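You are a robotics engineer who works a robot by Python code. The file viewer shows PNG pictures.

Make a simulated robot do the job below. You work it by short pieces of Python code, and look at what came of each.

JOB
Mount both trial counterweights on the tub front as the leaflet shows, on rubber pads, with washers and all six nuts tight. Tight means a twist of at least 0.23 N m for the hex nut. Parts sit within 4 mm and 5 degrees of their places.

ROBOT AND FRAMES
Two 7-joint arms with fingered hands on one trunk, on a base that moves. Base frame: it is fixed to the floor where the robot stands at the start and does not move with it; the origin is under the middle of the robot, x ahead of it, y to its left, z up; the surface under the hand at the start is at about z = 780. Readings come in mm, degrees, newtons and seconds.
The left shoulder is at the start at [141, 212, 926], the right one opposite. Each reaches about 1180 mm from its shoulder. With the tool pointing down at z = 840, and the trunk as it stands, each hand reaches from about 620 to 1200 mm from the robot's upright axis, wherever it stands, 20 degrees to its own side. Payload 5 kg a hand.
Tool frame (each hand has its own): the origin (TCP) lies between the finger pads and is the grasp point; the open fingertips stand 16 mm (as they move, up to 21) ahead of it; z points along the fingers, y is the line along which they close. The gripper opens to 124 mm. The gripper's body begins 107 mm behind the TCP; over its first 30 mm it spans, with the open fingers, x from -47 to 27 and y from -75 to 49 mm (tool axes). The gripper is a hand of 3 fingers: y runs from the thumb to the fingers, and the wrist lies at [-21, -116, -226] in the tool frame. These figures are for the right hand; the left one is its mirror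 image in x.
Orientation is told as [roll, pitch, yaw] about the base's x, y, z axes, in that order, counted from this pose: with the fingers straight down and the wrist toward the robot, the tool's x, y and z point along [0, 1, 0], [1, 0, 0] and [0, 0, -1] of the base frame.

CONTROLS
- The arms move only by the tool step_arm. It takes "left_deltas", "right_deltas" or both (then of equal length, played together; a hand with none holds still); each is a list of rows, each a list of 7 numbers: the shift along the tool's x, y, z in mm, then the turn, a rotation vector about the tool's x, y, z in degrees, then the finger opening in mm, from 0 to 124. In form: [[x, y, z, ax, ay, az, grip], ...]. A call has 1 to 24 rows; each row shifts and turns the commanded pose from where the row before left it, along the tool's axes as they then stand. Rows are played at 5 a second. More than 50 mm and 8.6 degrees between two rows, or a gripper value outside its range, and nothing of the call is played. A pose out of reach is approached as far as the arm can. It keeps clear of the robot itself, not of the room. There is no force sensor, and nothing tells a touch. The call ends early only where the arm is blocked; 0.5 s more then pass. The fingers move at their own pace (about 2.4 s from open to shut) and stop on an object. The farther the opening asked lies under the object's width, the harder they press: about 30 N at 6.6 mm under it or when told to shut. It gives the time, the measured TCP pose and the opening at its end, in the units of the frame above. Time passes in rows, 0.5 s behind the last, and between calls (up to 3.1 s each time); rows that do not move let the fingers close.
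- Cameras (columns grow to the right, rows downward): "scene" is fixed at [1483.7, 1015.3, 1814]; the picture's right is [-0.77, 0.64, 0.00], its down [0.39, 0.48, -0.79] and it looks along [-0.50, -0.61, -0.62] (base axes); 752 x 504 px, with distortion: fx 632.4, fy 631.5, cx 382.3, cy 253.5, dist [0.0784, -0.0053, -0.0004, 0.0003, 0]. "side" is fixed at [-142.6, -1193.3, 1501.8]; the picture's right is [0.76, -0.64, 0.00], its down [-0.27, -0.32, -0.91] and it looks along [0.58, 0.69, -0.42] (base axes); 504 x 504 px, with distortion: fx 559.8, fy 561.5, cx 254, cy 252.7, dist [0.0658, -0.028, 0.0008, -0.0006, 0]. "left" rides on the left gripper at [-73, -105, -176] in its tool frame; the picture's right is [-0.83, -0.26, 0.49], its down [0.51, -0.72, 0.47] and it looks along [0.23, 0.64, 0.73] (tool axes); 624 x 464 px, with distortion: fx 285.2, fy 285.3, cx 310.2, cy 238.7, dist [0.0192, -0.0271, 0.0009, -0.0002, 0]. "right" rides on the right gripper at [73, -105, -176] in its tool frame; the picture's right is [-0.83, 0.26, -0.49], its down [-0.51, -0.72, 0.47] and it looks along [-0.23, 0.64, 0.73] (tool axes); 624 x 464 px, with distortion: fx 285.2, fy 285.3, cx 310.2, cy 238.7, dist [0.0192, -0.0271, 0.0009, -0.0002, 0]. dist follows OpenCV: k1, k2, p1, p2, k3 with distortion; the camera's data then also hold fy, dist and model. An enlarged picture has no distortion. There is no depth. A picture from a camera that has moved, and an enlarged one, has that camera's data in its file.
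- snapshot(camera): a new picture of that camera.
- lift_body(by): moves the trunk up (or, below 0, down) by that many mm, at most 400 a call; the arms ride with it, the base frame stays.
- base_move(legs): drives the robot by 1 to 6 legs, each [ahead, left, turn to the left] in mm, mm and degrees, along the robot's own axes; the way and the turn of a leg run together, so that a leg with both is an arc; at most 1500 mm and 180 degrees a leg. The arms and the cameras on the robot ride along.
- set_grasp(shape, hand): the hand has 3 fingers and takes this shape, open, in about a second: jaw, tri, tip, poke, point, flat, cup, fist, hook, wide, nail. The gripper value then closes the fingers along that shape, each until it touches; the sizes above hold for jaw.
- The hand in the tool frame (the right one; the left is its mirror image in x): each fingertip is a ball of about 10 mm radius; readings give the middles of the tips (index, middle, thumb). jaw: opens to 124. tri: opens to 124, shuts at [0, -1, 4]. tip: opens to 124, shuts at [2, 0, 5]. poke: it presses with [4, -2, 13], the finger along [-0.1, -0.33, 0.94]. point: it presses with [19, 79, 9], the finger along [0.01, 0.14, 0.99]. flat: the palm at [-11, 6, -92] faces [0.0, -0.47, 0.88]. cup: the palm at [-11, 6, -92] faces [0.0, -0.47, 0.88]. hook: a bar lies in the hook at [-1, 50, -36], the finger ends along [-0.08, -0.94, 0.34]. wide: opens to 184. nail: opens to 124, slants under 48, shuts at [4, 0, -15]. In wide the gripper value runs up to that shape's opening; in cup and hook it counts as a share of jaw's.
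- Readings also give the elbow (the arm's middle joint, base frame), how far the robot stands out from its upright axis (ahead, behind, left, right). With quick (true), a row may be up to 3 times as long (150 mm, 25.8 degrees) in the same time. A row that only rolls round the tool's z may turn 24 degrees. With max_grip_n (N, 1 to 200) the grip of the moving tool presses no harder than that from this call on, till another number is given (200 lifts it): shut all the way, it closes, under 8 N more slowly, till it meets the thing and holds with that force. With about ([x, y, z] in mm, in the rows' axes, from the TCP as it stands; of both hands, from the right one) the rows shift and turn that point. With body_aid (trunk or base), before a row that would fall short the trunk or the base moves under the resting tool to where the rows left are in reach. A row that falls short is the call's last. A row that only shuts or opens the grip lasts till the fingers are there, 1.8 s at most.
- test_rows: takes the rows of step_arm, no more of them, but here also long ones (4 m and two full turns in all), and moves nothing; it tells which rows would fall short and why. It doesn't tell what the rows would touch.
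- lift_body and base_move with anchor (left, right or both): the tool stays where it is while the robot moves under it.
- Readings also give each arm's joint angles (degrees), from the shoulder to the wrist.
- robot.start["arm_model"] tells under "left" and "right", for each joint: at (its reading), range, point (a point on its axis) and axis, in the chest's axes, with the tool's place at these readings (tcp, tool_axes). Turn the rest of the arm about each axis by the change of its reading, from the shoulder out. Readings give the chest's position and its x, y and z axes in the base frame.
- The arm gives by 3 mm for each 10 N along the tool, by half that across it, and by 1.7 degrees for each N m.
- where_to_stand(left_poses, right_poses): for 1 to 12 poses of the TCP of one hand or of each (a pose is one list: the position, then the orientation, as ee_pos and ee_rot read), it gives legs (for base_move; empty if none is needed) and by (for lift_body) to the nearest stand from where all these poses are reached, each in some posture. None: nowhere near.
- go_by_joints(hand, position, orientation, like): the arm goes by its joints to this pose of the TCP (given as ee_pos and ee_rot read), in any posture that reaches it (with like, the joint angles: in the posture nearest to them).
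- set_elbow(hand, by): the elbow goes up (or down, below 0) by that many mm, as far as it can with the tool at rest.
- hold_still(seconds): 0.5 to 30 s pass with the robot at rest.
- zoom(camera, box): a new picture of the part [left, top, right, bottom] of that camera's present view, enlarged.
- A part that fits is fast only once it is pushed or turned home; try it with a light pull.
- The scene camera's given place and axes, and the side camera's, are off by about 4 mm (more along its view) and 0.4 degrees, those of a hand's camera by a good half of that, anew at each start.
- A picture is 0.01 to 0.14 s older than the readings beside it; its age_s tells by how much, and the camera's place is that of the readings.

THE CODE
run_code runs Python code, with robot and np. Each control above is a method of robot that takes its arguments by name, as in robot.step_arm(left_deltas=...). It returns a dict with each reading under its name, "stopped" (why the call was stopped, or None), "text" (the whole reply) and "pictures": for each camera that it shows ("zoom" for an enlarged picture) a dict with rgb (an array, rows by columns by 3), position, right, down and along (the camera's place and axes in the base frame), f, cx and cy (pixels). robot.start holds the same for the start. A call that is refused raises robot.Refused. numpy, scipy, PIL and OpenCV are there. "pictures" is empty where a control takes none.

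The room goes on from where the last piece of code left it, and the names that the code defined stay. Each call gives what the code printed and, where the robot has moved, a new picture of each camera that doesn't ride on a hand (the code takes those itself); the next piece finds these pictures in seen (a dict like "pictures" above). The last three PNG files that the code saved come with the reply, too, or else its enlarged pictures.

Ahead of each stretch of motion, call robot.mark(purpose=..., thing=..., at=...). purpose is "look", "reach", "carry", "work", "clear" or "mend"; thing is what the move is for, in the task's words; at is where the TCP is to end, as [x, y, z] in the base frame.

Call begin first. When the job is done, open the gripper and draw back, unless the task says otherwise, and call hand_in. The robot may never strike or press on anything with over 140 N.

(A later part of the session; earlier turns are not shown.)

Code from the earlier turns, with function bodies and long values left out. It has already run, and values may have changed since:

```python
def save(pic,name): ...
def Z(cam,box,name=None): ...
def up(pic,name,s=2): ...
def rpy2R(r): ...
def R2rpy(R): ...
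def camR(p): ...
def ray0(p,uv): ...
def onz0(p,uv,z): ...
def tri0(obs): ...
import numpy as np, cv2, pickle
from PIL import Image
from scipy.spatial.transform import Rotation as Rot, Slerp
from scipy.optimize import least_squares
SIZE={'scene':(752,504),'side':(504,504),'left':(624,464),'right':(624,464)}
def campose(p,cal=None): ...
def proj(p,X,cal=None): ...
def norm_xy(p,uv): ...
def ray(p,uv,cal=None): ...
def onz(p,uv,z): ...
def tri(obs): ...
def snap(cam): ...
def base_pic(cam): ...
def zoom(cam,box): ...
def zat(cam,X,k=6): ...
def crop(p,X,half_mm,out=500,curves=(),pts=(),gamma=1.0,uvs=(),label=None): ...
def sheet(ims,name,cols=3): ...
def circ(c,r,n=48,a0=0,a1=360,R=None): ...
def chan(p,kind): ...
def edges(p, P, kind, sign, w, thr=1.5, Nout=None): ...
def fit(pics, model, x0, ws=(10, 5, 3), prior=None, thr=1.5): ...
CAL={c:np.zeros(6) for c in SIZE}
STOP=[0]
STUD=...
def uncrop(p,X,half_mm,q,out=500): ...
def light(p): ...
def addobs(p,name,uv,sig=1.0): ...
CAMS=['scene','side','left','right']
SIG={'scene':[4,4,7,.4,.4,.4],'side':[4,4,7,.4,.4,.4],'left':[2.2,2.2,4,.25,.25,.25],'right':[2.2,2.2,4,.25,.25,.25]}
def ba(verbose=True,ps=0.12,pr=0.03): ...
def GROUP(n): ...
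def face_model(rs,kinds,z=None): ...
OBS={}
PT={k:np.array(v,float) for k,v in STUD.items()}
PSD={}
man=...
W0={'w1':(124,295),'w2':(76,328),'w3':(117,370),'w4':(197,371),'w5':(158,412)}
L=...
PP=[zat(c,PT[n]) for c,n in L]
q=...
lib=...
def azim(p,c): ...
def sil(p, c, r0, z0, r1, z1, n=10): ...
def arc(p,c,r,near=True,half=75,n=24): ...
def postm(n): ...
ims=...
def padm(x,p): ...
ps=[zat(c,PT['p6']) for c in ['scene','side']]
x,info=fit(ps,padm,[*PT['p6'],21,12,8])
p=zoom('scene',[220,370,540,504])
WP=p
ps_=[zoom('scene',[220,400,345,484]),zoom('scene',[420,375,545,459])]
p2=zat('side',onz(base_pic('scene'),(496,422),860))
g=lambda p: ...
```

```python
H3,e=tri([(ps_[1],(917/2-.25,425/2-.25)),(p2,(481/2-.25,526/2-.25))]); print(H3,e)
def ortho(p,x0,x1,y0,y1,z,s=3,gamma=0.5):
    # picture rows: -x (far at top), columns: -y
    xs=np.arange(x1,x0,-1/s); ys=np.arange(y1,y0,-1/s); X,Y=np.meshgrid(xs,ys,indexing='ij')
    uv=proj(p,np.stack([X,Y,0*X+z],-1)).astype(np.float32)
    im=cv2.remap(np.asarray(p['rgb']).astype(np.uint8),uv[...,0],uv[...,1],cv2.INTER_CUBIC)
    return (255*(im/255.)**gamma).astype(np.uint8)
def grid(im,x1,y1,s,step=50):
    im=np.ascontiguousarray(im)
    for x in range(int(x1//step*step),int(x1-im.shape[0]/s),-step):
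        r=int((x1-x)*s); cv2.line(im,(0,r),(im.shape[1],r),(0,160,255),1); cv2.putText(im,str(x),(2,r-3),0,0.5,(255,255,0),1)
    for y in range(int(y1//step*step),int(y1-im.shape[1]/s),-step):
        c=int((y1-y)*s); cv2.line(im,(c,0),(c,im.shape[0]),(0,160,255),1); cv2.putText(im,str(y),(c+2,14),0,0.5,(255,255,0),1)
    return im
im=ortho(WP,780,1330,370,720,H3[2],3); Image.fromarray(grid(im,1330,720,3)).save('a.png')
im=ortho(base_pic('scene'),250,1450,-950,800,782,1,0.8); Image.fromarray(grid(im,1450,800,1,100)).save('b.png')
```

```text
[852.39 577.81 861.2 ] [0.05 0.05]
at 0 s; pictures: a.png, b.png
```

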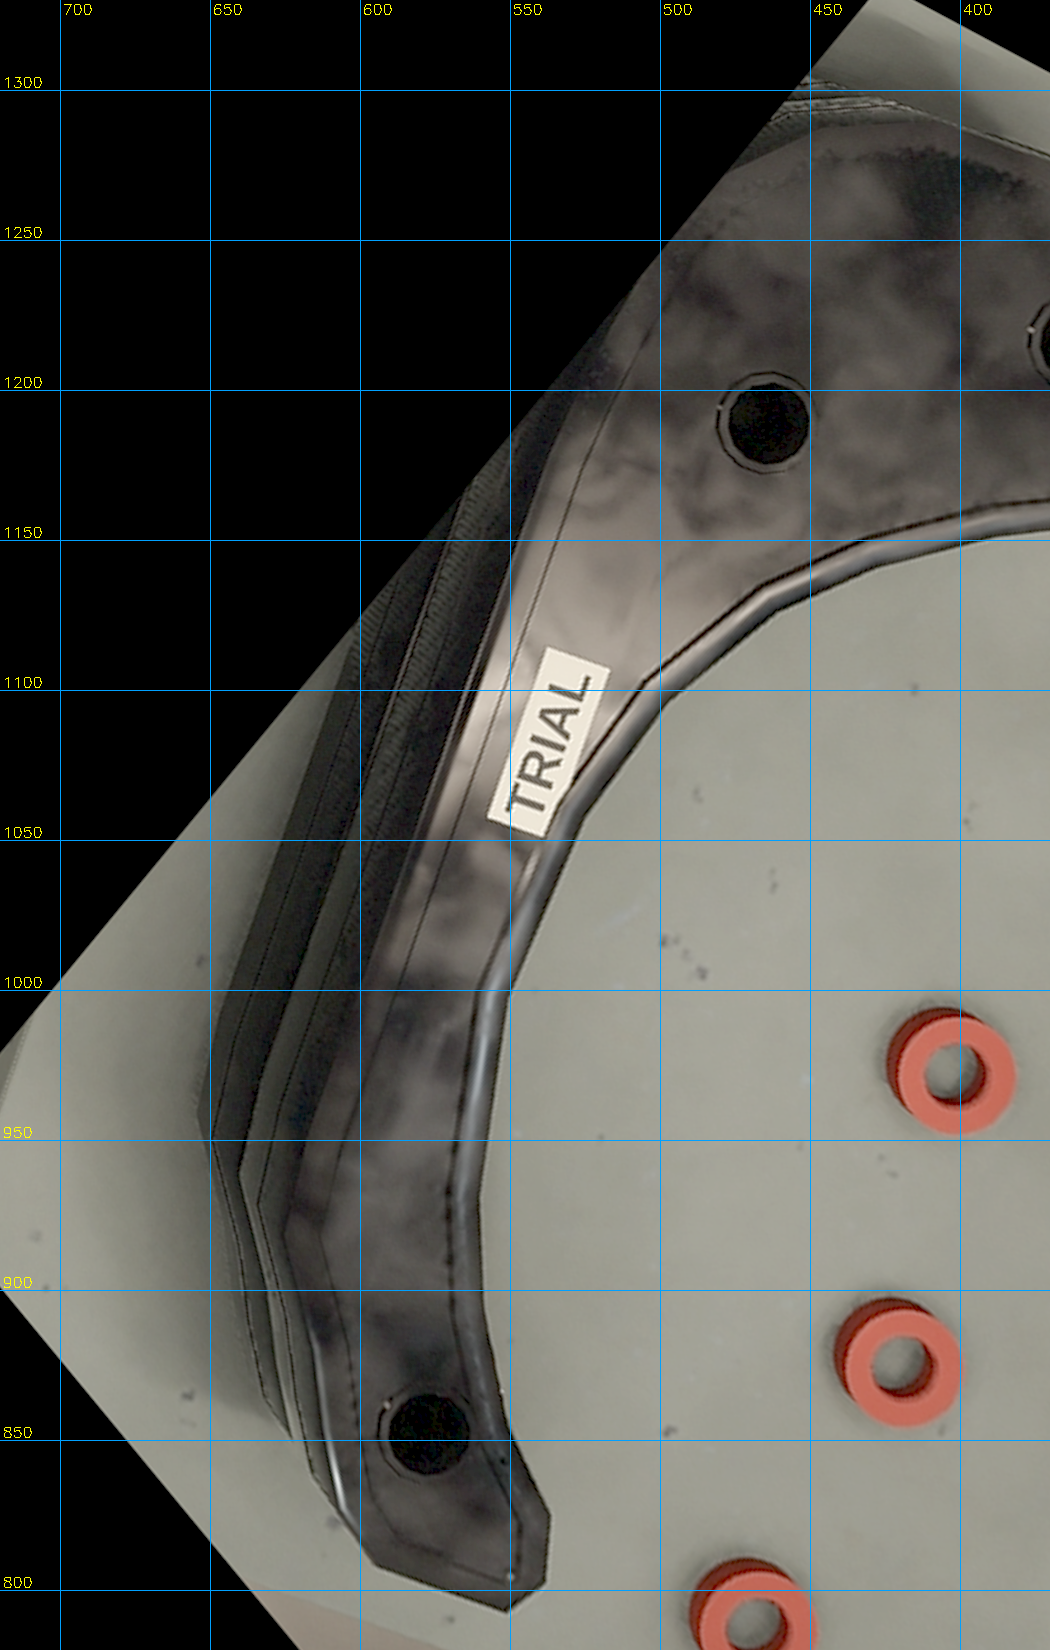

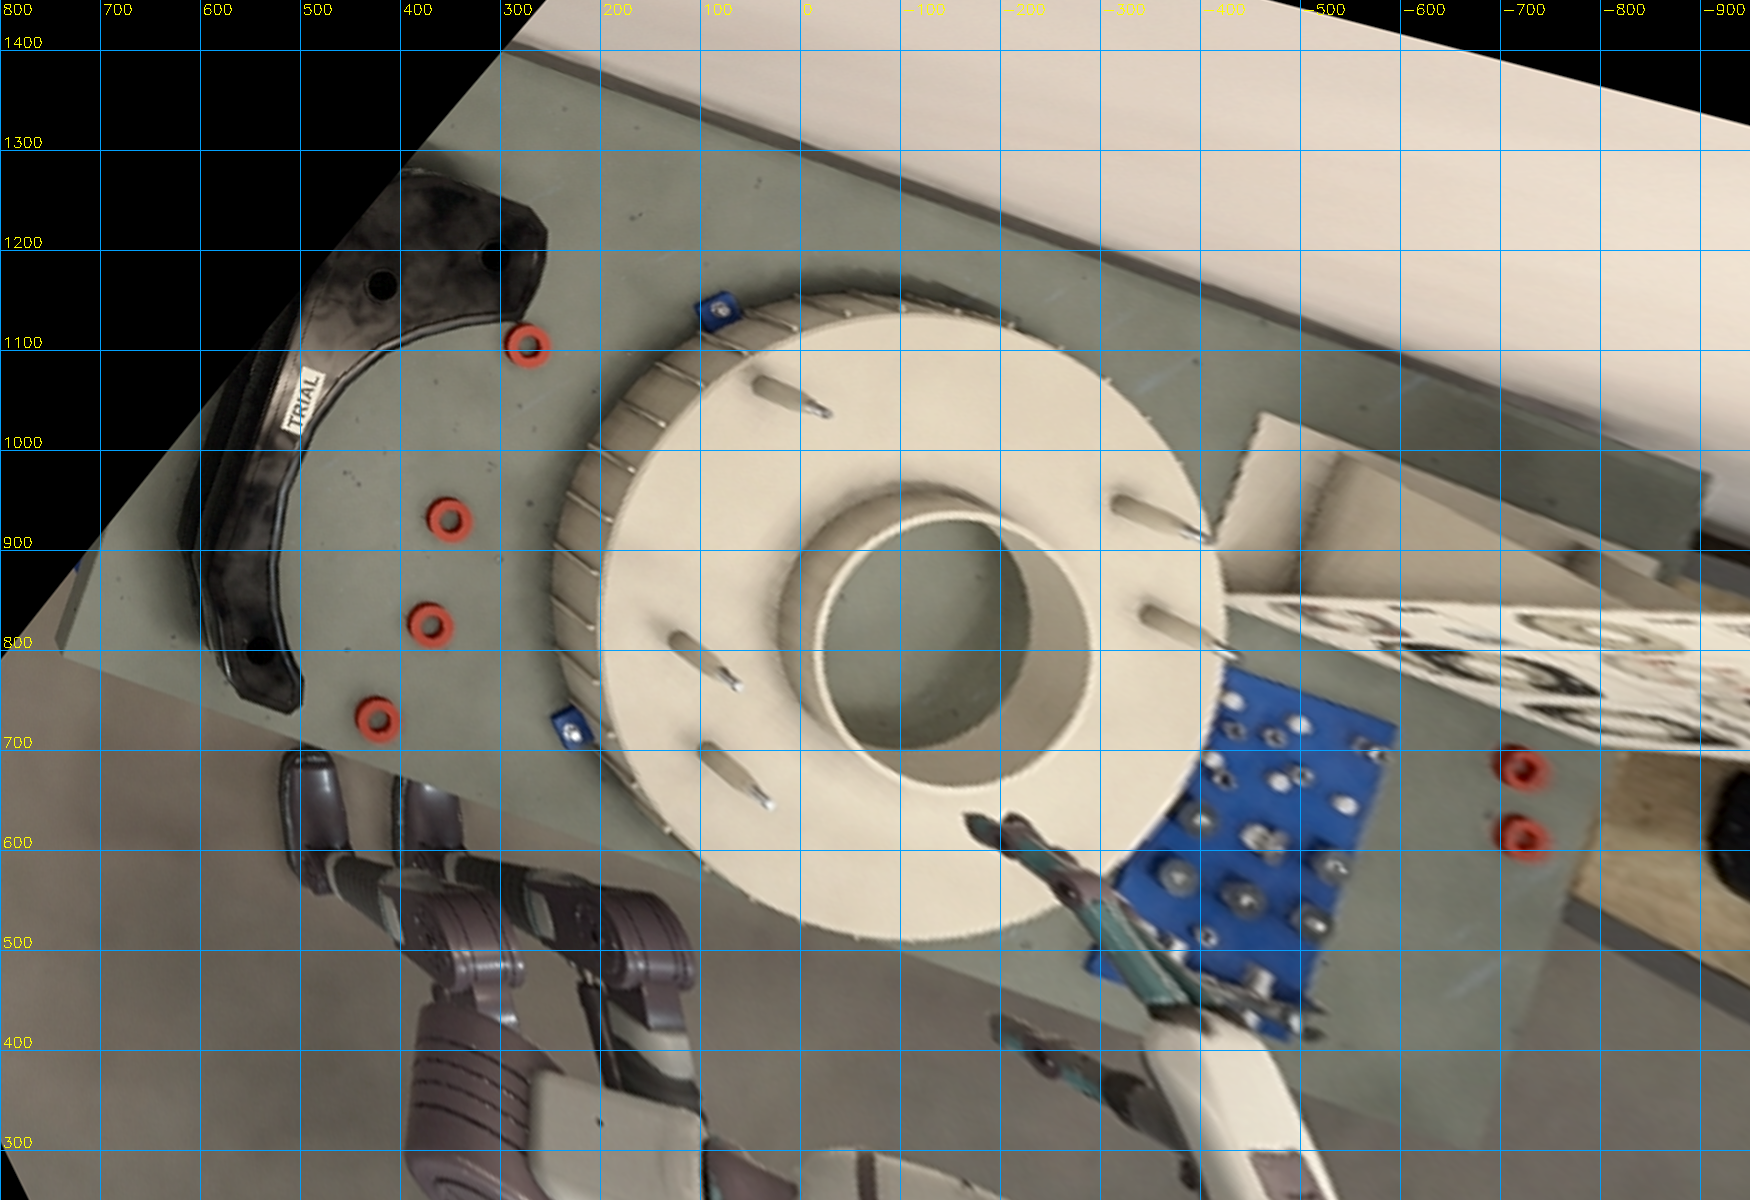

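```python
lib=r'''
from scipy.interpolate import BSpline
HANDS=['left','right']
def take(r):
    for k,v in r.items():
        if k not in('pictures','text','stopped'): ST[k]=v
    STOP[0]+=1; LOG.append({k:v for k,v in r.items() if k!='pictures'})
    if r.get('stopped'): print('STOPPED:',r['stopped'])
    return r
def meas(h): return np.array(ST[h+'_ee_pos'],float),rpy2R(ST[h+'_ee_rot'])
def tips(h): p,R=meas(h); return p+np.array(ST[h+'_fingertips'])@R.T
def rv(Ra,Rb): return np.degrees(Rot.from_matrix(Rb@Ra.T).as_rotvec())
def show(*hs):
    for h in hs or HANDS:
        p,R=meas(h); print(h,'p',p,'rpy',np.array(ST[h+'_ee_rot']),'dp',p-CMD[h][0],'dr',rv(CMD[h][1],R),'g',ST[h+'_grip_width'],'tips',np.array(ST[h+'_fingertips']).tolist(),'q',np.round(ST[h+'_joint angles']).astype(int).tolist())
    print('t',ST['t'],'chest',ST['chest position'],'base',ST['robot x, y, heading'])
def Y(yaw,pitch=0,roll=0): return rpy2R([roll,pitch,yaw])
def to_rows(h,poses,start=None):
    p,R=(start or CMD[h])[:2]; rows=[]
    for q,Q,g in poses:
        rows.append([*(R.T@(np.asarray(q,float)-p)),*np.degrees(Rot.from_matrix(R.T@Q).as_rotvec()),float(g)]); p,R=np.asarray(q,float),Q
    return [[round(float(v),4) for v in r] for r in rows]
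def dense(start,way,blend=40):
    # polyline through the way points with rounded corners; returns dense positions and a parameter along the way
    P=[np.asarray(start,float)]+[np.asarray(w,float) for w in way]; pts=[P[0]]
    for i in range(1,len(P)-1):
        a,b,c=P[i-1:i+2]; la,lc=np.linalg.norm(a-b),np.linalg.norm(c-b)
        bl=blend[i-1] if np.ndim(blend) else blend
        da=min(bl,la*(0.5 if i>1 else 1)); dc=min(bl,lc*(0.5 if i<len(P)-2 else 1))
        A=b+(a-b)/max(la,1e-9)*da; C=b+(c-b)/max(lc,1e-9)*dc
        pts+=[(1-t)**2*A+2*t*(1-t)*b+t*t*C for t in np.linspace(0,1,15)]
    pts.append(P[-1]); pts=np.array(pts); s=np.r_[0,np.cumsum(np.linalg.norm(np.diff(pts,axis=0),axis=1))]
    return pts,s
def ease(n,a=0.3,b=0.3):
    t=(np.arange(n)+.5)/n; v=np.minimum(1,np.minimum(t/a if a else 1,(1-t)/b if b else 1))*np.ones(n); v=np.sin(v*np.pi/2); return np.cumsum(v)/v.sum()
def path(h,way,R=None,g=None,n=None,v=42,w=7.5,blend=40,rspan=(0,1),gspan=(0,0),a=0.3,b=0.35,start=None):
    p0,Ra,g0=start or CMD[h]; R=Ra if R is None else R; g=g0 if g is None else g
    pts,s=dense(p0,way,blend); r=Rot.from_matrix(R@Ra.T).as_rotvec(); ang=np.degrees(np.linalg.norm(r))
    def make(n):
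        u=ease(n,a,b); P=np.stack([np.interp(u*s[-1],s,pts[:,i]) for i in range(3)],1); f=np.clip((u-rspan[0])/(rspan[1]-rspan[0]),0,1)
        k=np.clip((u-gspan[0])/max(gspan[1]-gspan[0],1e-6),0,1)
        ok=np.diff(np.r_[0,u]).max()*s[-1]<=v and np.diff(np.r_[0,f]).max()*ang<=w
        return ok,[(P[i],Rot.from_rotvec(r*f[i]).as_matrix()@Ra,g0+(g-g0)*k[i]) for i in range(n)]
    m=n or 1
    while True:
        ok,out=make(m)
        if ok: return out
        m+=1
def play(left=None,right=None,**kw):
    d={h:list(v) for h,v in(('left',left),('right',right)) if v}; n=max(len(v) for v in d.values())
    for h in d: d[h]+=[d[h][-1]]*(n-len(d[h]))
    for i in range(0,n,24):
        r=take(robot.step_arm(**{h+'_deltas':to_rows(h,d[h][i:i+24]) for h in d},**kw))
        for h in d: e=d[h][i:i+24][-1]; CMD[h]=(np.array(e[0],float),e[1],e[2])
        if r.get('stopped') or 'short' in r['text']: print(r['text']); break
    return r
def test(left=None,right=None):
    d={h:list(v) for h,v in(('left',left),('right',right)) if v}; n=max(len(v) for v in d.values())
    for h in d: d[h]+=[d[h][-1]]*(n-len(d[h]))
    k=int(np.ceil(n/24)); idx=list(range(n-1,-1,-k))[::-1]
    r=robot.test_rows(**{h+'_deltas':to_rows(h,[d[h][i] for i in idx]) for h in d}); return r['text']
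def hold(h,g,n=1): return [(CMD[h][0],CMD[h][1],g)]*n
AM=robot.start['arm_model']
def fk(h,q,chest=None):
    m=AM[h]; R=np.eye(3); t=np.zeros(3); J=[]
    for i in range(7):
        a=np.array(m['axis'][i]); a/=np.linalg.norm(a); c=np.array(m['point'][i]); J.append((R@c+t,R@a))
        Q=Rot.from_rotvec(a*np.radians(q[i]-m['at'][i])).as_matrix(); t=R@(c-Q@c)+t; R=R@Q
    cp,cR=chest or (np.array(ST['chest position']),np.array(ST['chest axes']).T)
    U,_,Vt=np.linalg.svd(np.array(m['tool_axes']).T)
    return cp+cR@(R@np.array(m['tcp'])+t), cR@R@U@Vt, [(cp+cR@c,cR@a) for c,a in J]
def ik(h,p,R,q0,chest=None,wq=0.02,margin=3):
    rg=np.array(AM[h]['range']); q0=np.clip(q0,rg[:,0]+margin+.01,rg[:,1]-margin-.01)
    def f(q):
        P,Q,_=fk(h,q,chest); return np.r_[P-p,3*rv(Q,R),wq*(q-q0)]
    s=least_squares(f,q0,bounds=(rg[:,0]+margin,rg[:,1]-margin),max_nfev=40); return s.x,np.linalg.norm(s.fun[:6])
'''
open('lib4.py','w').write(lib); exec(lib)
ST={k:v for k,v in robot.start.items() if k not in('pictures','text','stopped','arm_model')}; LOG=[]
CMD={h:(*meas(h),124.) for h in HANDS}
for h in HANDS:
    P,Q,J=fk(h,ST[h+'_joint angles']); print(P,R2rpy(Q),[j[0].round() for j in J])
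for n,h in [('p1','left'),('p2','left'),('p3','left'),('p4','left'),('p5','right'),('p6','right'),('S1','left'),('S2','right'),('S3','right'),('S4','left')]:
    for yaw in (0,):
        print(n,h,yaw,test(**{h:[(PT[n]+[0,0,120],Y(yaw),60),(PT[n]+[0,0,10],Y(yaw),60)]}))
ims=[]
for c,h in [('side','left'),('scene','left'),('scene','right'),('left','left'),('right','right'),('side','right')]:
    T=tips(h)
    for X in (T[:2].mean(0),T[2]):
        p=zat(c,X,5); ims.append(crop(p,X,35,400,pts=list(T),gamma=0.6,label=c+h))
sheet(ims,'a.png',4)
```

```text
[ 784.01  131.   1066.26] [ 0.02  0.06 -0.04] [array([141., 128., 925.]), array([141., 212., 925.]), array([261., 290., 936.]), array([553., 451., 986.]), array([ 611.,  366., 1089.]), array([ 668.,  152., 1292.]), array([ 701.,  152., 1248.])]
[ 625.9  -523.68 1055.54] [ 0.08 -0.03 -0.02] [array([ 141., -128.,  925.]), array([ 141., -212.,  925.]), array([ 137., -352.,  956.]), array([ 157., -676., 1047.]), array([ 275., -656., 1130.]), array([ 510., -545., 1281.]), array([ 543., -545., 1237.])]
p1 left 0 every row is in reach
left fingertips at the last pose, as now bent (base frame): [[1177.0, 268.0, 796.0], [1178.0, 293.0, 795.0], [1034.0, 277.0, 798.0]]
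p2 left 0 every row is in reach
left fingertips at the last pose, as now bent (base frame): [[1004.0, 346.0, 795.0], [1005.0, 371.0, 794.0], [861.0, 355.0, 797.0]]
p3 left 0 every row is in reach
left fingertips at the last pose, as now bent (base frame): [[899.0, 364.0, 795.0], [900.0, 389.0, 794.0], [756.0, 373.0, 797.0]]
p4 left 0 every row is in reach
left fingertips at the last pose, as now bent (base frame): [[805.0, 417.0, 795.0], [806.0, 442.0, 794.0], [662.0, 426.0, 797.0]]
p5 right 0 every row is in reach
right fingertips at the last pose, as now bent (base frame): [[756.0, -701.0, 795.0], [757.0, -726.0, 794.0], [613.0, -710.0, 797.0]]
p6 right 0 every row is in reach
right fingertips at the last pose, as now bent (base frame): [[687.0, -702.0, 795.0], [688.0, -727.0, 794.0], [544.0, -711.0, 797.0]]
S1 left 0 every row is in reach
left fingertips at the last pose, as now bent (base frame): [[1159.0, 87.0, 909.0], [1160.0, 112.0, 908.0], [1016.0, 96.0, 911.0]]
S2 right 0 every row is in reach
right fingertips at the last pose, as now bent (base frame): [[1047.0, -232.0, 908.0], [1048.0, -257.0, 907.0], [904.0, -241.0, 910.0]]
S3 right 0 every row is in reach
right fingertips at the last pose, as now bent (base frame): [[943.0, -259.0, 908.0], [944.0, -284.0, 907.0], [800.0, -268.0, 910.0]]
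S4 left 0 every row is in reach
left fingertips at the last pose, as now bent (base frame): [[815.0, 139.0, 909.0], [816.0, 164.0, 908.0], [672.0, 148.0, 911.0]]
at 0 s; pictures: scene, side, a.png
```

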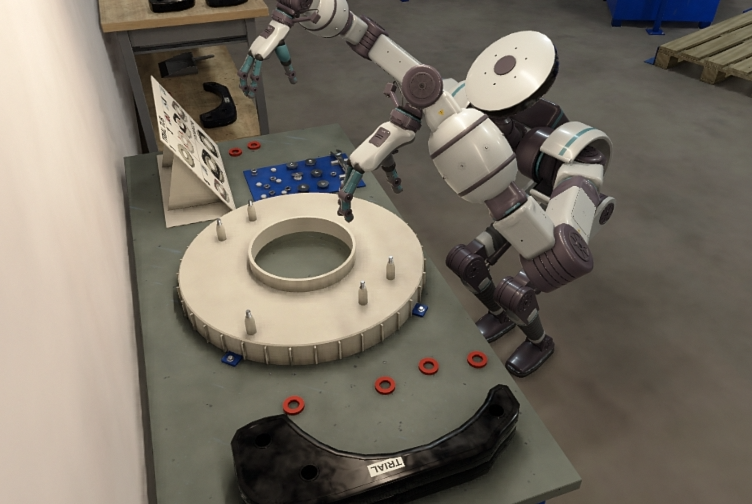

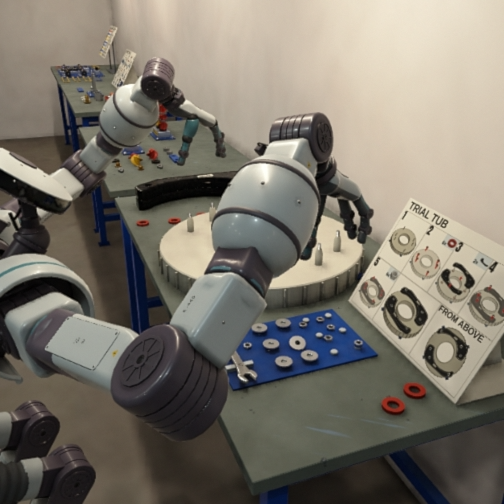

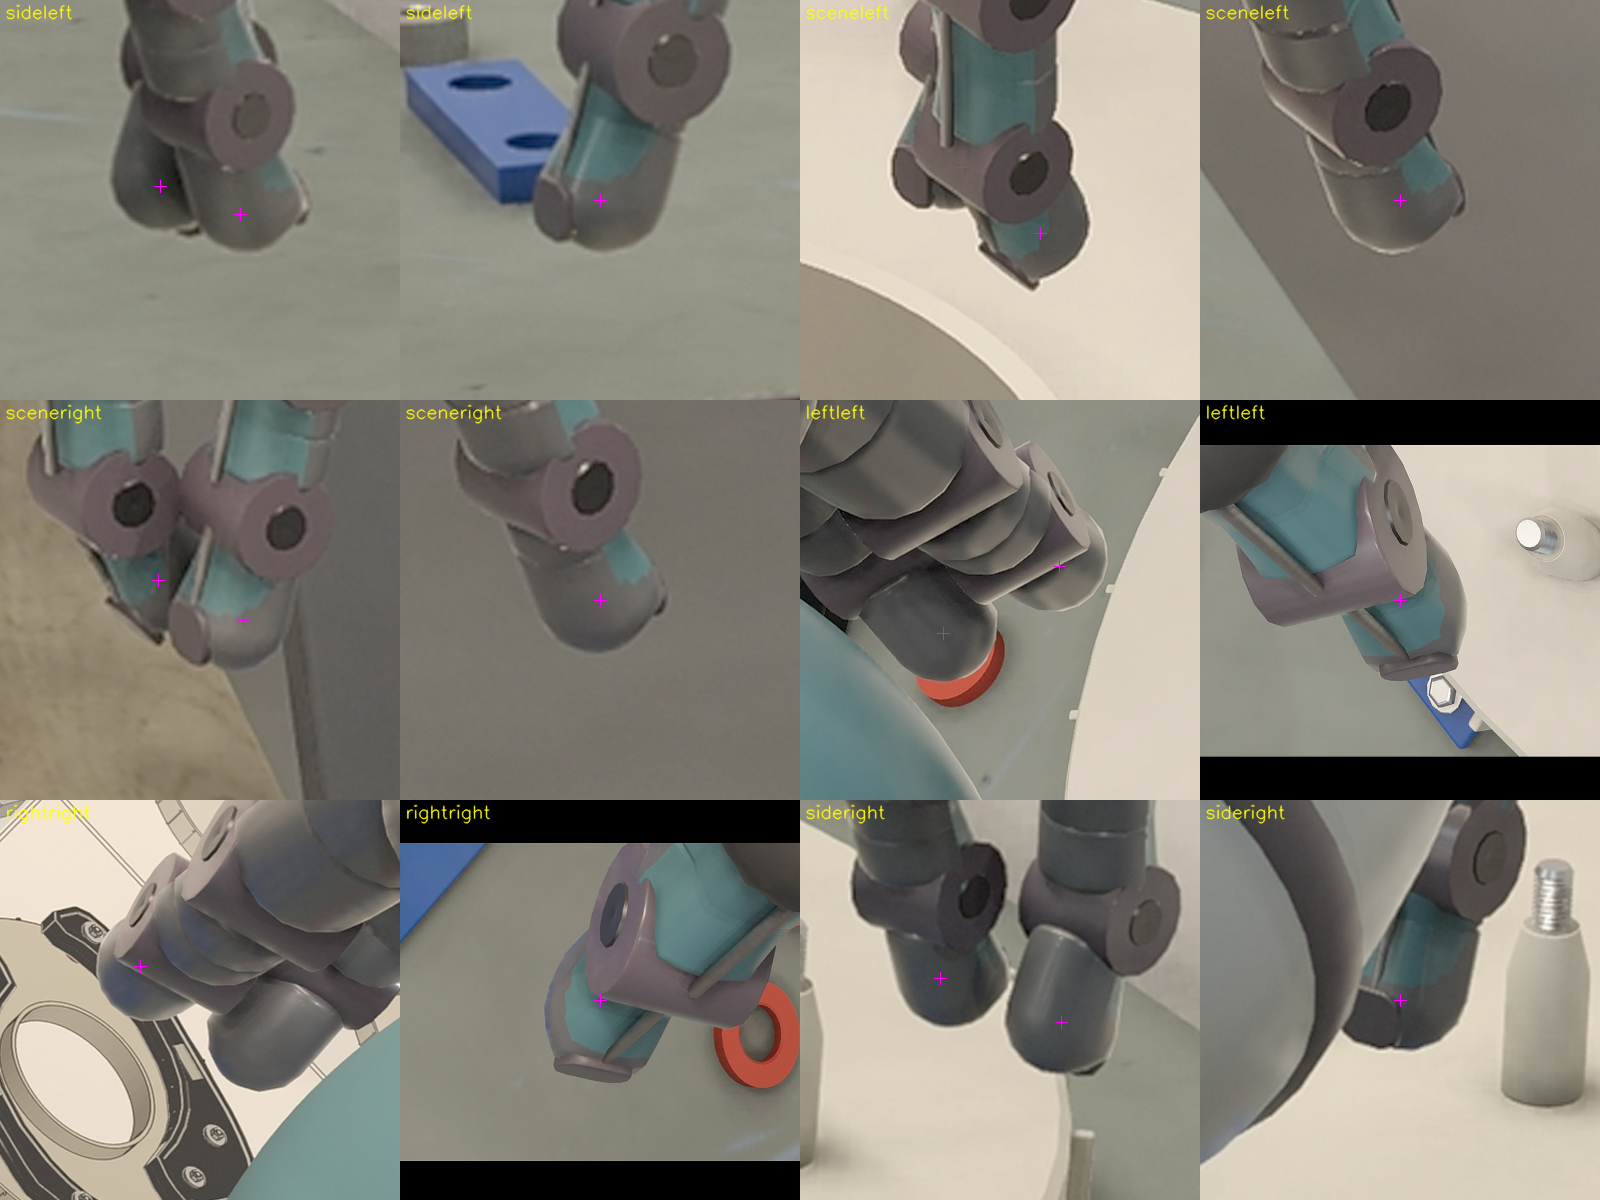

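```python
pl=zoom('side',[344,195,504,405]); sc=base_pic('scene'); rr=base_pic('right'); ll=base_pic('left')
BL=tri([(pl,(122,255)),(rr,(212,205))]); TL=tri([(pl,(270,8)),(rr,(329,70))]); print(BL,TL)
BR=onz(pl,(378,500),783); print(BR, BR+TL[0]-BL[0])
def collar(x,p):
    return [(circ(x[:3],x[3],90),'gray',1)]
print(tri([(sc,(301.5,249)),(ll,(505,243))]))
def tubm(x,p): return [(circ(x[:3],x[3],120),'gray',1 ),]
pz=zoom('scene',[235,205,370,295])
x,info=fit([pz,ll],lambda x,p:[(circ(x[:3],x[3],120),'gray',1)],[860,-46,875,118],ws=(20,10,4)); print(x,info['inl'],info['n'])
sheet([crop(pz,x[:3],150,600,curves=[circ(x[:3],x[3],120)]),crop(ll,x[:3],150,600,curves=[circ(x[:3],x[3],120)])],'a.png')
for yaw in(-45,-60,-80): print(yaw,test(right=path('right',[PT['p5']+[0,0,90],PT['p5']+[0,0,10]],Y(yaw),60)))
```

```text
(array([ 858.14, -392.2 ,  786.89]), array([0.92, 0.92])) (array([ 997.78, -445.55, 1047.95]), array([1.51, 1.51]))
[ 717.37 -783.63  783.  ] [ 857.01 -836.98 1044.07]
(array([849.14, -65.84, 848.22]), array([3.31, 3.31]))
[860.69 -46.23 877.23 121.82] 240 240
-45 every row is in reach
right fingertips at the last pose, as now bent (base frame): [[742.0, -754.0, 795.0], [725.0, -773.0, 794.0], [635.0, -660.0, 797.0]]
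-60 every row is in reach
right fingertips at the last pose, as now bent (base frame): [[729.0, -767.0, 795.0], [707.0, -781.0, 794.0], [649.0, -648.0, 797.0]]
-80 every row is in reach
right fingertips at the last pose, as now bent (base frame): [[706.0, -779.0, 795.0], [682.0, -784.0, 794.0], [673.0, -639.0, 797.0]]
at 0 s; pictures: scene, side, a.png
```

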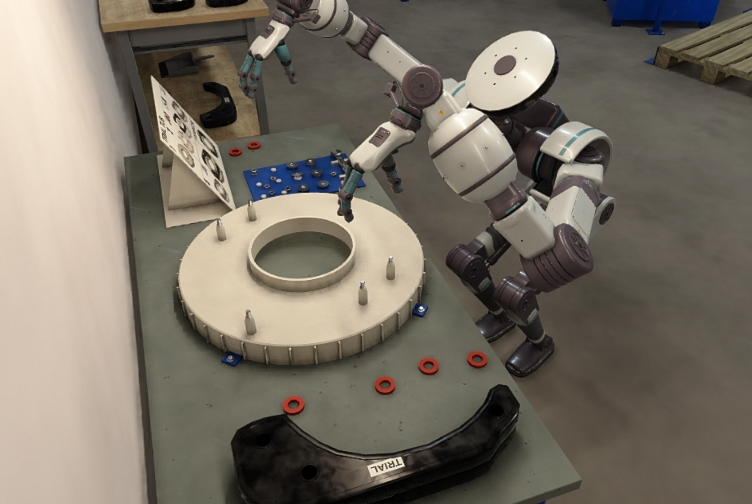

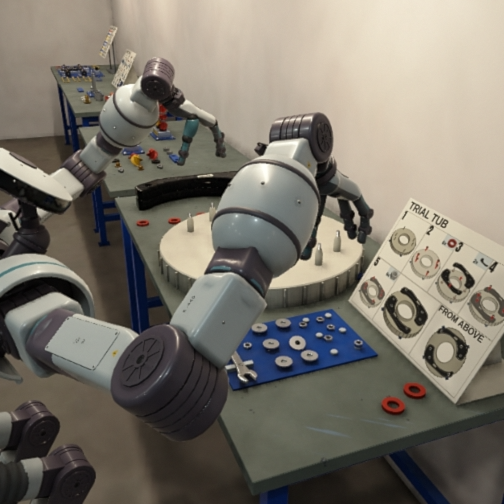

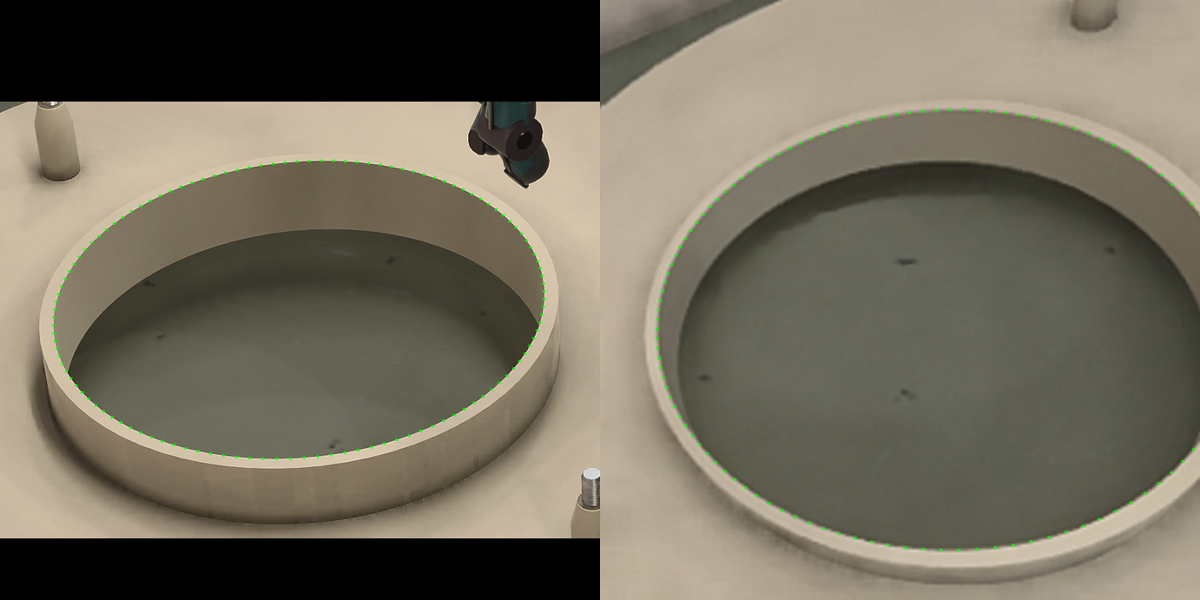

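```python
lib=r'''
DIM=dict(wr=18.,wi=6.4,wh=4.5)
def m_stud(c,p,bare=True):
    z=c[2]; out=[(circ(c,4.05,28),'gray',0)]
    for P,N in sil(p,c,4.95,z-9,4.95,z-1.5,6): out.append((P,'gray',0,N))
    if bare:
        for P,N in sil(p,c,10.26,z-50,10.26,z-29.2,8)+sil(p,c,10.26,z-29.2,6.85,z-15.7,6): out.append((P,'gray',0,N))
    return out
def m_pad(c,p):
    P,N=arc(p,c-np.array([0,0,7.8]),21.,n=16); return [(circ(c,21.,60),'R',-1),(P,'red',-1,N)]
def m_wash(c,p): return [(circ(c,DIM['wr'],60),'gray',0),(circ(c,DIM['wi'],24),'gray',0)]
def m_puck(c,p):
    P,N=arc(p,c-np.array([0,0,1.]),8.,False,85); return [(circ(c,6.3,24),'gray',-1),(P,'blue',1,N)]
MOD={'S':m_stud,'p':m_pad,'w':m_wash}
def inview(cam,X,m=25):
    p=base_pic(cam); o,R=campose(p); Y=(np.asarray(X)-o)@R
    if Y[2]<50 or np.hypot(*Y[:2])/Y[2]>1.5: return False
    u,v=proj(p,X); W,H=SIZE[cam]; m=m*p['f']/Y[2]; return m<u<W-m and m<v<H-m
def observe(cam,n,ws=None,add=True,mod=None,minfrac=0.55,half=30,k=None):
    c=PT[n]; mod=mod or MOD[n[0]]; p=base_pic(cam); o,R=campose(p); d=(c-o)@R[:,2]
    k=k or float(np.clip(SIZE[cam][1]/(2*(half+8)*p['f']/d),1,6)); p=zat(cam,c-[0,0,10*(n[0]=='S')],k); s=p['f']/d
    ws=ws or (max(6,3*s),max(4,1.2*s),3)
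    v=(c-o)/np.linalg.norm(c-o); e1=np.cross(v,[0,0,1.]); e1/=np.linalg.norm(e1); e2=np.cross(v,e1)
    f=lambda x:c+x[0]*e1+x[1]*e2
    x,info=fit([p],lambda x,p:mod(f(x),p),[0,0],ws=ws); X=f(x); tot=sum(len(m[0]) for m in mod(X,p)); fr=info['inl']/tot
    ok=fr>=minfrac
    if add and ok: addobs(p,n,proj(p,X),0.6)
    return dict(ok=ok,fr=round(fr,2),d=x,X=X,p=p,im=crop(p,X,half,330,curves=[m[0] for m in mod(X,p)],label='%s %s %.2f %s'%(cam,n,fr,'' if ok else 'NO')))
def survey(pairs,name='a.png',**kw):
    ims=[]
    for c,n in pairs:
        if not inview(c,PT[n],10): continue
        try: r=observe(c,n,**kw)
        except Exception as e: print(c,n,'fail',e); continue
        print(c,n,r['fr'],r['d'],end=' | '); ims.append(r['im'])
    print()
    if ims: sheet(ims,name,6)
def forget(cam,n): OBS.pop((cam,STOP[0] if cam in('left','right') else 0,n),None)
'''
open('lib5.py','w').write(lib); exec(lib)
def wm(x,p):
    c=np.array(x[:3]); out=[(circ(c,x[3],60),'gray',0),(circ(c,x[4],30),'gray',0)]
    if p['cam']=='side': P,N=arc(p,c-[0,0,x[5]],x[3],half=60); out.append((P,'gray',-1,N))
    return out
ps=[zat(c,PT['w5']) for c in ['right','side','scene']]
x,info=fit(ps,wm,[*PT['w5'],18,6.4,4.5],ws=(5,3)); print(x,info['inl'],info['n'])
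DIM.update(wr=x[3],wi=x[4],wh=x[5])
ims=[crop(p,x[:3],25,500,curves=[c[0] for c in wm(x,p)],gamma=.7) for p in ps]
for n,uv in W0.items(): PT[n]=onz(base_pic('right'),uv,799.85) if n not in('w1','w5') else PT[n]
N0={'n1':(187,263),'n2':(208,278),'n3':(162,285),'n4':(211,307),'n5':(257,309),'n6':(64,393)}
NUT={n:onz(base_pic('right'),uv,796+(7 if n=='n5' else 0)) for n,uv in N0.items()}
ims+=[crop(zat(c,NUT['n5']),NUT['n5'],20,500,gamma=.7,pts=[NUT['n5']]) for c in ['right','side','scene']]
ims+=[crop(zat(c,NUT['n2']),NUT['n2'],20,500,gamma=.7,pts=[NUT['n2']]) for c in ['right','side','scene']]
sheet(ims,'b.png')
survey([(c,n) for n in ['w1','w2','w3','w4','w5'] for c in ['right','side','scene']]+[('left','S1'),('left','S2'),('left','S4'),('left','S5'),('right','S2'),('right','S3')]+[(c,n) for c in['scene','side'] for n in ['S2','S3','S4','S5']]+[('scene','S1'),('left','p3'),('right','p6'),('side','p3'),('side','p4'),('side','p5'),('side','p6')])
ba()
```

```text
[ 541.97 -486.12  799.94   17.98    6.34    4.13] 281 287
right w1 1.0 [ 0.05 -0.17] | side w1 0.89 [-0.22 -0.13] | scene w1 0.8 [0.07 0.15] | right w2 1.0 [0.83 0.16] | side w2 0.9 [ 0.54 -0.06] | scene w2 0.79 [-0.63 -0.18] | right w3 1.0 [0.54 0.28] | side w3 0.96 [0.15 0.12] | scene w3 0.63 [-0.32 -0.31] | right w4 1.0 [ 0.58 -1.18] | side w4 0.95 [1.22 0.23] | scene w4 0.83 [-1.07 -0.45] | right w5 1.0 [-0.31 -0.07] | side w5 0.99 [-0.12 -0.17] | scene w5 0.87 [-0.02 -0.04] | left S1 0.88 [ 0.15 -0.52] | left S2 0.94 [ 0.01 -0.15] | left S4 0.84 [-0.24 -0.04] | left S5 0.75 [-0.17 -0.14] | right S2 0.91 [ 0.07 -0.4 ] | right S3 0.97 [ 0.09 -0.39] | scene S2 0.91 [-0.14 -0.15] | scene S3 0.88 [-0.25 -0.09] | scene S4 1.0 [-0.   -0.17] | scene S5 1.0 [-0.04 -0.03] | side S2 0.91 [ 0.13 -0.12] | side S3 0.94 [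 0.25 -0.19] | side S4 0.91 [-0.13 -0.13] | side S5 0.84 [-0.15 -0.14] | scene S1 0.94 [-0.37 -0.15] | left p3 0.92 [ 0.22 -0.33] | right p6 0.72 [-1.    0.33] | side p3 0.96 [-0.08 -0.19] | side p4 1.0 [-0.08 -0.21] | side p5 1.0 [ 0.05 -0.38] | side p6 1.0 [-0.28 -0.82] | 
scene [ 1.68  2.55 -0.08  0.05 -0.08  0.03] +- [2.87 2.5  4.69 0.05 0.08 0.08]
side [-0.64  1.79  3.57  0.25  0.28  0.12] +- [2.71 2.11 4.11 0.05 0.09 0.07]
left [ 0.55 -0.73  0.27  0.05  0.05 -0.06] +- [1.66 1.54 2.1  0.09 0.11 0.09]
right [ 0.6  -0.35 -3.46 -0.16  0.01 -0.18] +- [1.67 1.64 2.13 0.11 0.14 0.08]
rms 0.13 n 42 groups {'pad': np.float64(789.57), 'stud': np.float64(902.74), 'wash': np.float64(799.63)}
at 0 s; pictures: b.png, a.png
```

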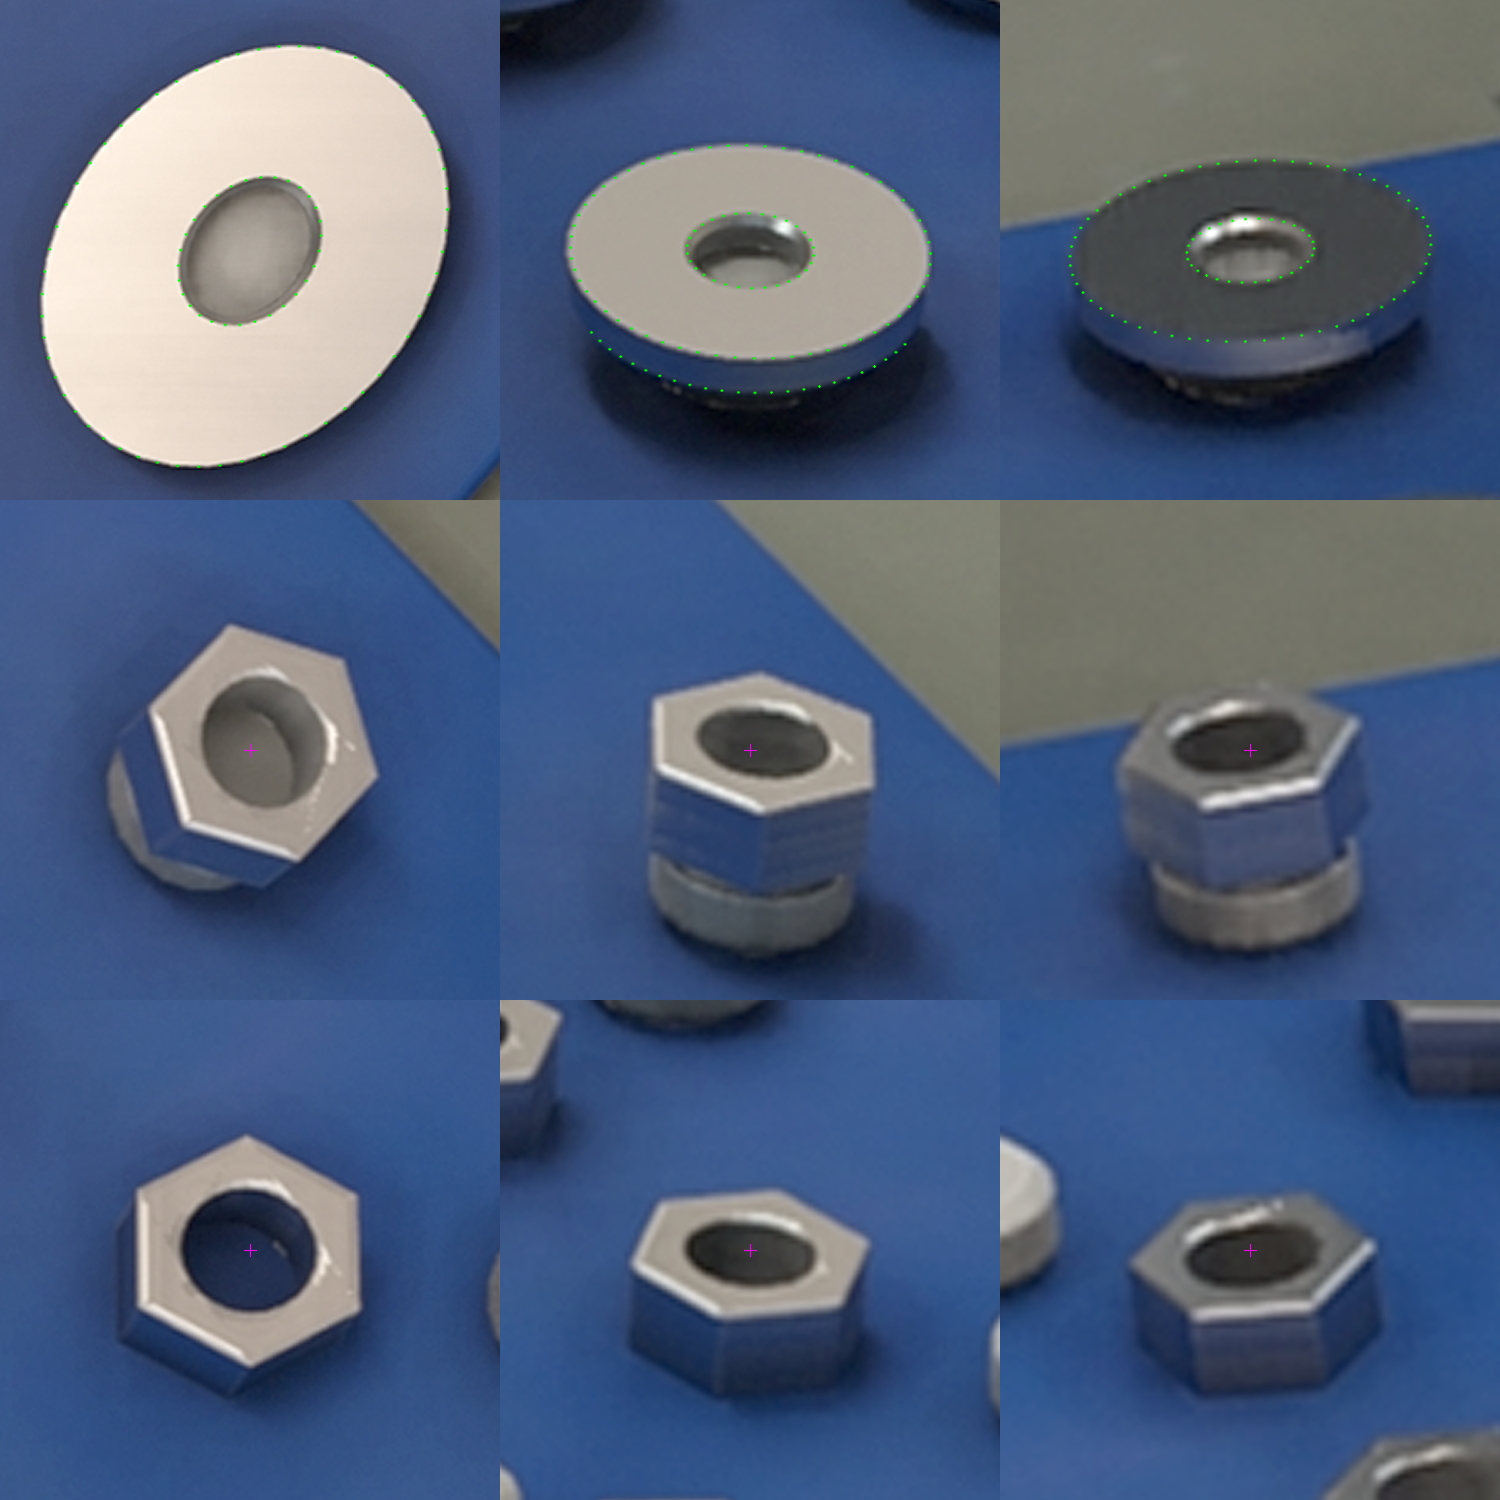

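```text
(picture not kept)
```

```python
PT['S6']=np.array([*(2*(PT['S2']+PT['S4']+PT['S3']+PT['S5'])[:2]/4-PT['S1'][:2]),PT['S1'][2]])
SX={'left':-1,'right':1}
def tcp_for(h,X,R,off): return np.asarray(X,float)-R@np.array([off[0]*SX[h],off[1],off[2]])
RL,RR=Y(25),Y(-60)
tl=tcp_for('left',PT['p3']+[0,0,70],RL,[-3.75,1,0]); tr=tcp_for('right',PT['p6']+[0,0,70],RR,[-3.75,1,0])
A=path('left',[tl+[0,-30,110],tl],RL,56,blend=120,n=16); B=path('right',[tr+[0,20,110],tr],RR,56,blend=120,n=16)
print(len(A),len(B),test(A,B))
robot.mark(purpose='reach',thing='rubber pads',at=list(tl-[0,0,60]))
r=play(A,B); print(r['text']); show()
survey([('left',n) for n in ['p1','p2','p3','p4','S1','S4','S5','S2','S3']]+[('right',n) for n in ['p5','p6','w1','w2','w3','w4','w5','S2','S3']]+[('scene','S6'),('side','S6'),('side','S1')])
sheet([base_pic('left')['rgb'],base_pic('right')['rgb']],'b.png')
```

```text
16 16 every row is in reach
left fingertips at the last pose, as now bent (base frame): [[897.0, 392.0, 855.0], [887.0, 415.0, 854.0], [763.0, 340.0, 858.0]]
right fingertips at the last pose, as now bent (base frame): [[662.0, -764.0, 855.0], [640.0, -778.0, 854.0], [582.0, -645.0, 857.0]]
t: 3.7
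left_ee_pos: [828.7, 368.9, 858.7]
left_ee_rot: [-0.2, -0.1, 24.9]
left_grip_width: 55.7
left_shape: jaw
left_fingertips: [[-8.7, 37.1, 5.3], [15.7, 38.2, 5.8], [0.0, -38.5, 3.2]]
left_joint angles: [132.5, 61.2, -68.2, 106.5, 60.5, -94.7, 63.4]
left_elbow: [404.1, 614.7, 933.9]
right_ee_pos: [619.4, -706.5, 858.8]
right_ee_rot: [0.2, -0.1, -60.1]
right_grip_width: 54.8
right_shape: jaw
right_fingertips: [[8.1, 36.6, 4.7], [-15.0, 37.9, 4.9], [-0.2, -38.8, 3.7]]
right_joint angles: [46.7, 77.4, 28.8, 109.4, 49.6, -108.4, 58.5]
right_elbow: [175.1, -682.3, 839.2]
left joints allow a turn about the tool's z of: [210.0, -120.0]
right joints allow a turn about the tool's z of: [140.0, -140.0]
trunk travel left (down, up): [-125.0, 438.0]
robot x, y, heading: [0.1, 1.2, -0.1]
stands out: [902.0, 305.0, 704.0, 792.0]
chest position: [126.3, -0.1, 939.9]
chest axes: [[0.7183, 0.0, -0.6957], [0.0, 1.0, 0.0001], [0.6957, -0.0001, 0.7183]]
left p [828.7 368.9 858.7] rpy [-0.2 -0.1 24.9] dp [ 0.33 -1.52 -0.87] dr [-0.14 -0.18 -0.1 ] g 55.7 tips [[-8.7, 37.1, 5.3], [15.7, 38.2, 5.8], [0.0, -38.5, 3.2]] q [132, 61, -68, 106, 60, -95, 63]
right p [ 619.4 -706.5  858.8] rpy [  0.2  -0.1 -60.1] dp [ 0.68  1.15 -0.77] dr [ 0.01 -0.22 -0.1 ] g 54.8 tips [[8.1, 36.6, 4.7], [-15.0, 37.9, 4.9], [-0.2, -38.8, 3.7]] q [47, 77, 29, 109, 50, -108, 58]
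t 3.7 chest [126.3, -0.1, 939.9] base [0.1, 1.2, -0.1]
left p1 1.0 [-0.96 -0.06] | left p2 1.0 [-0.76 -0.82] | left p3 0.82 [-0.17 -1.22] | left p4 0.84 [ 0.78 -1.15] | right p5 1.0 [0.79 2.23] | right p6 0.84 [1.87 1.76] | scene S6 0.91 [-0.12 -0.01] | side S6 0.97 [-0.02 -0.14] | side S1 0.81 [-0.08 -0.06] |
at 4 s; pictures: scene, side, a.png, b.png
```

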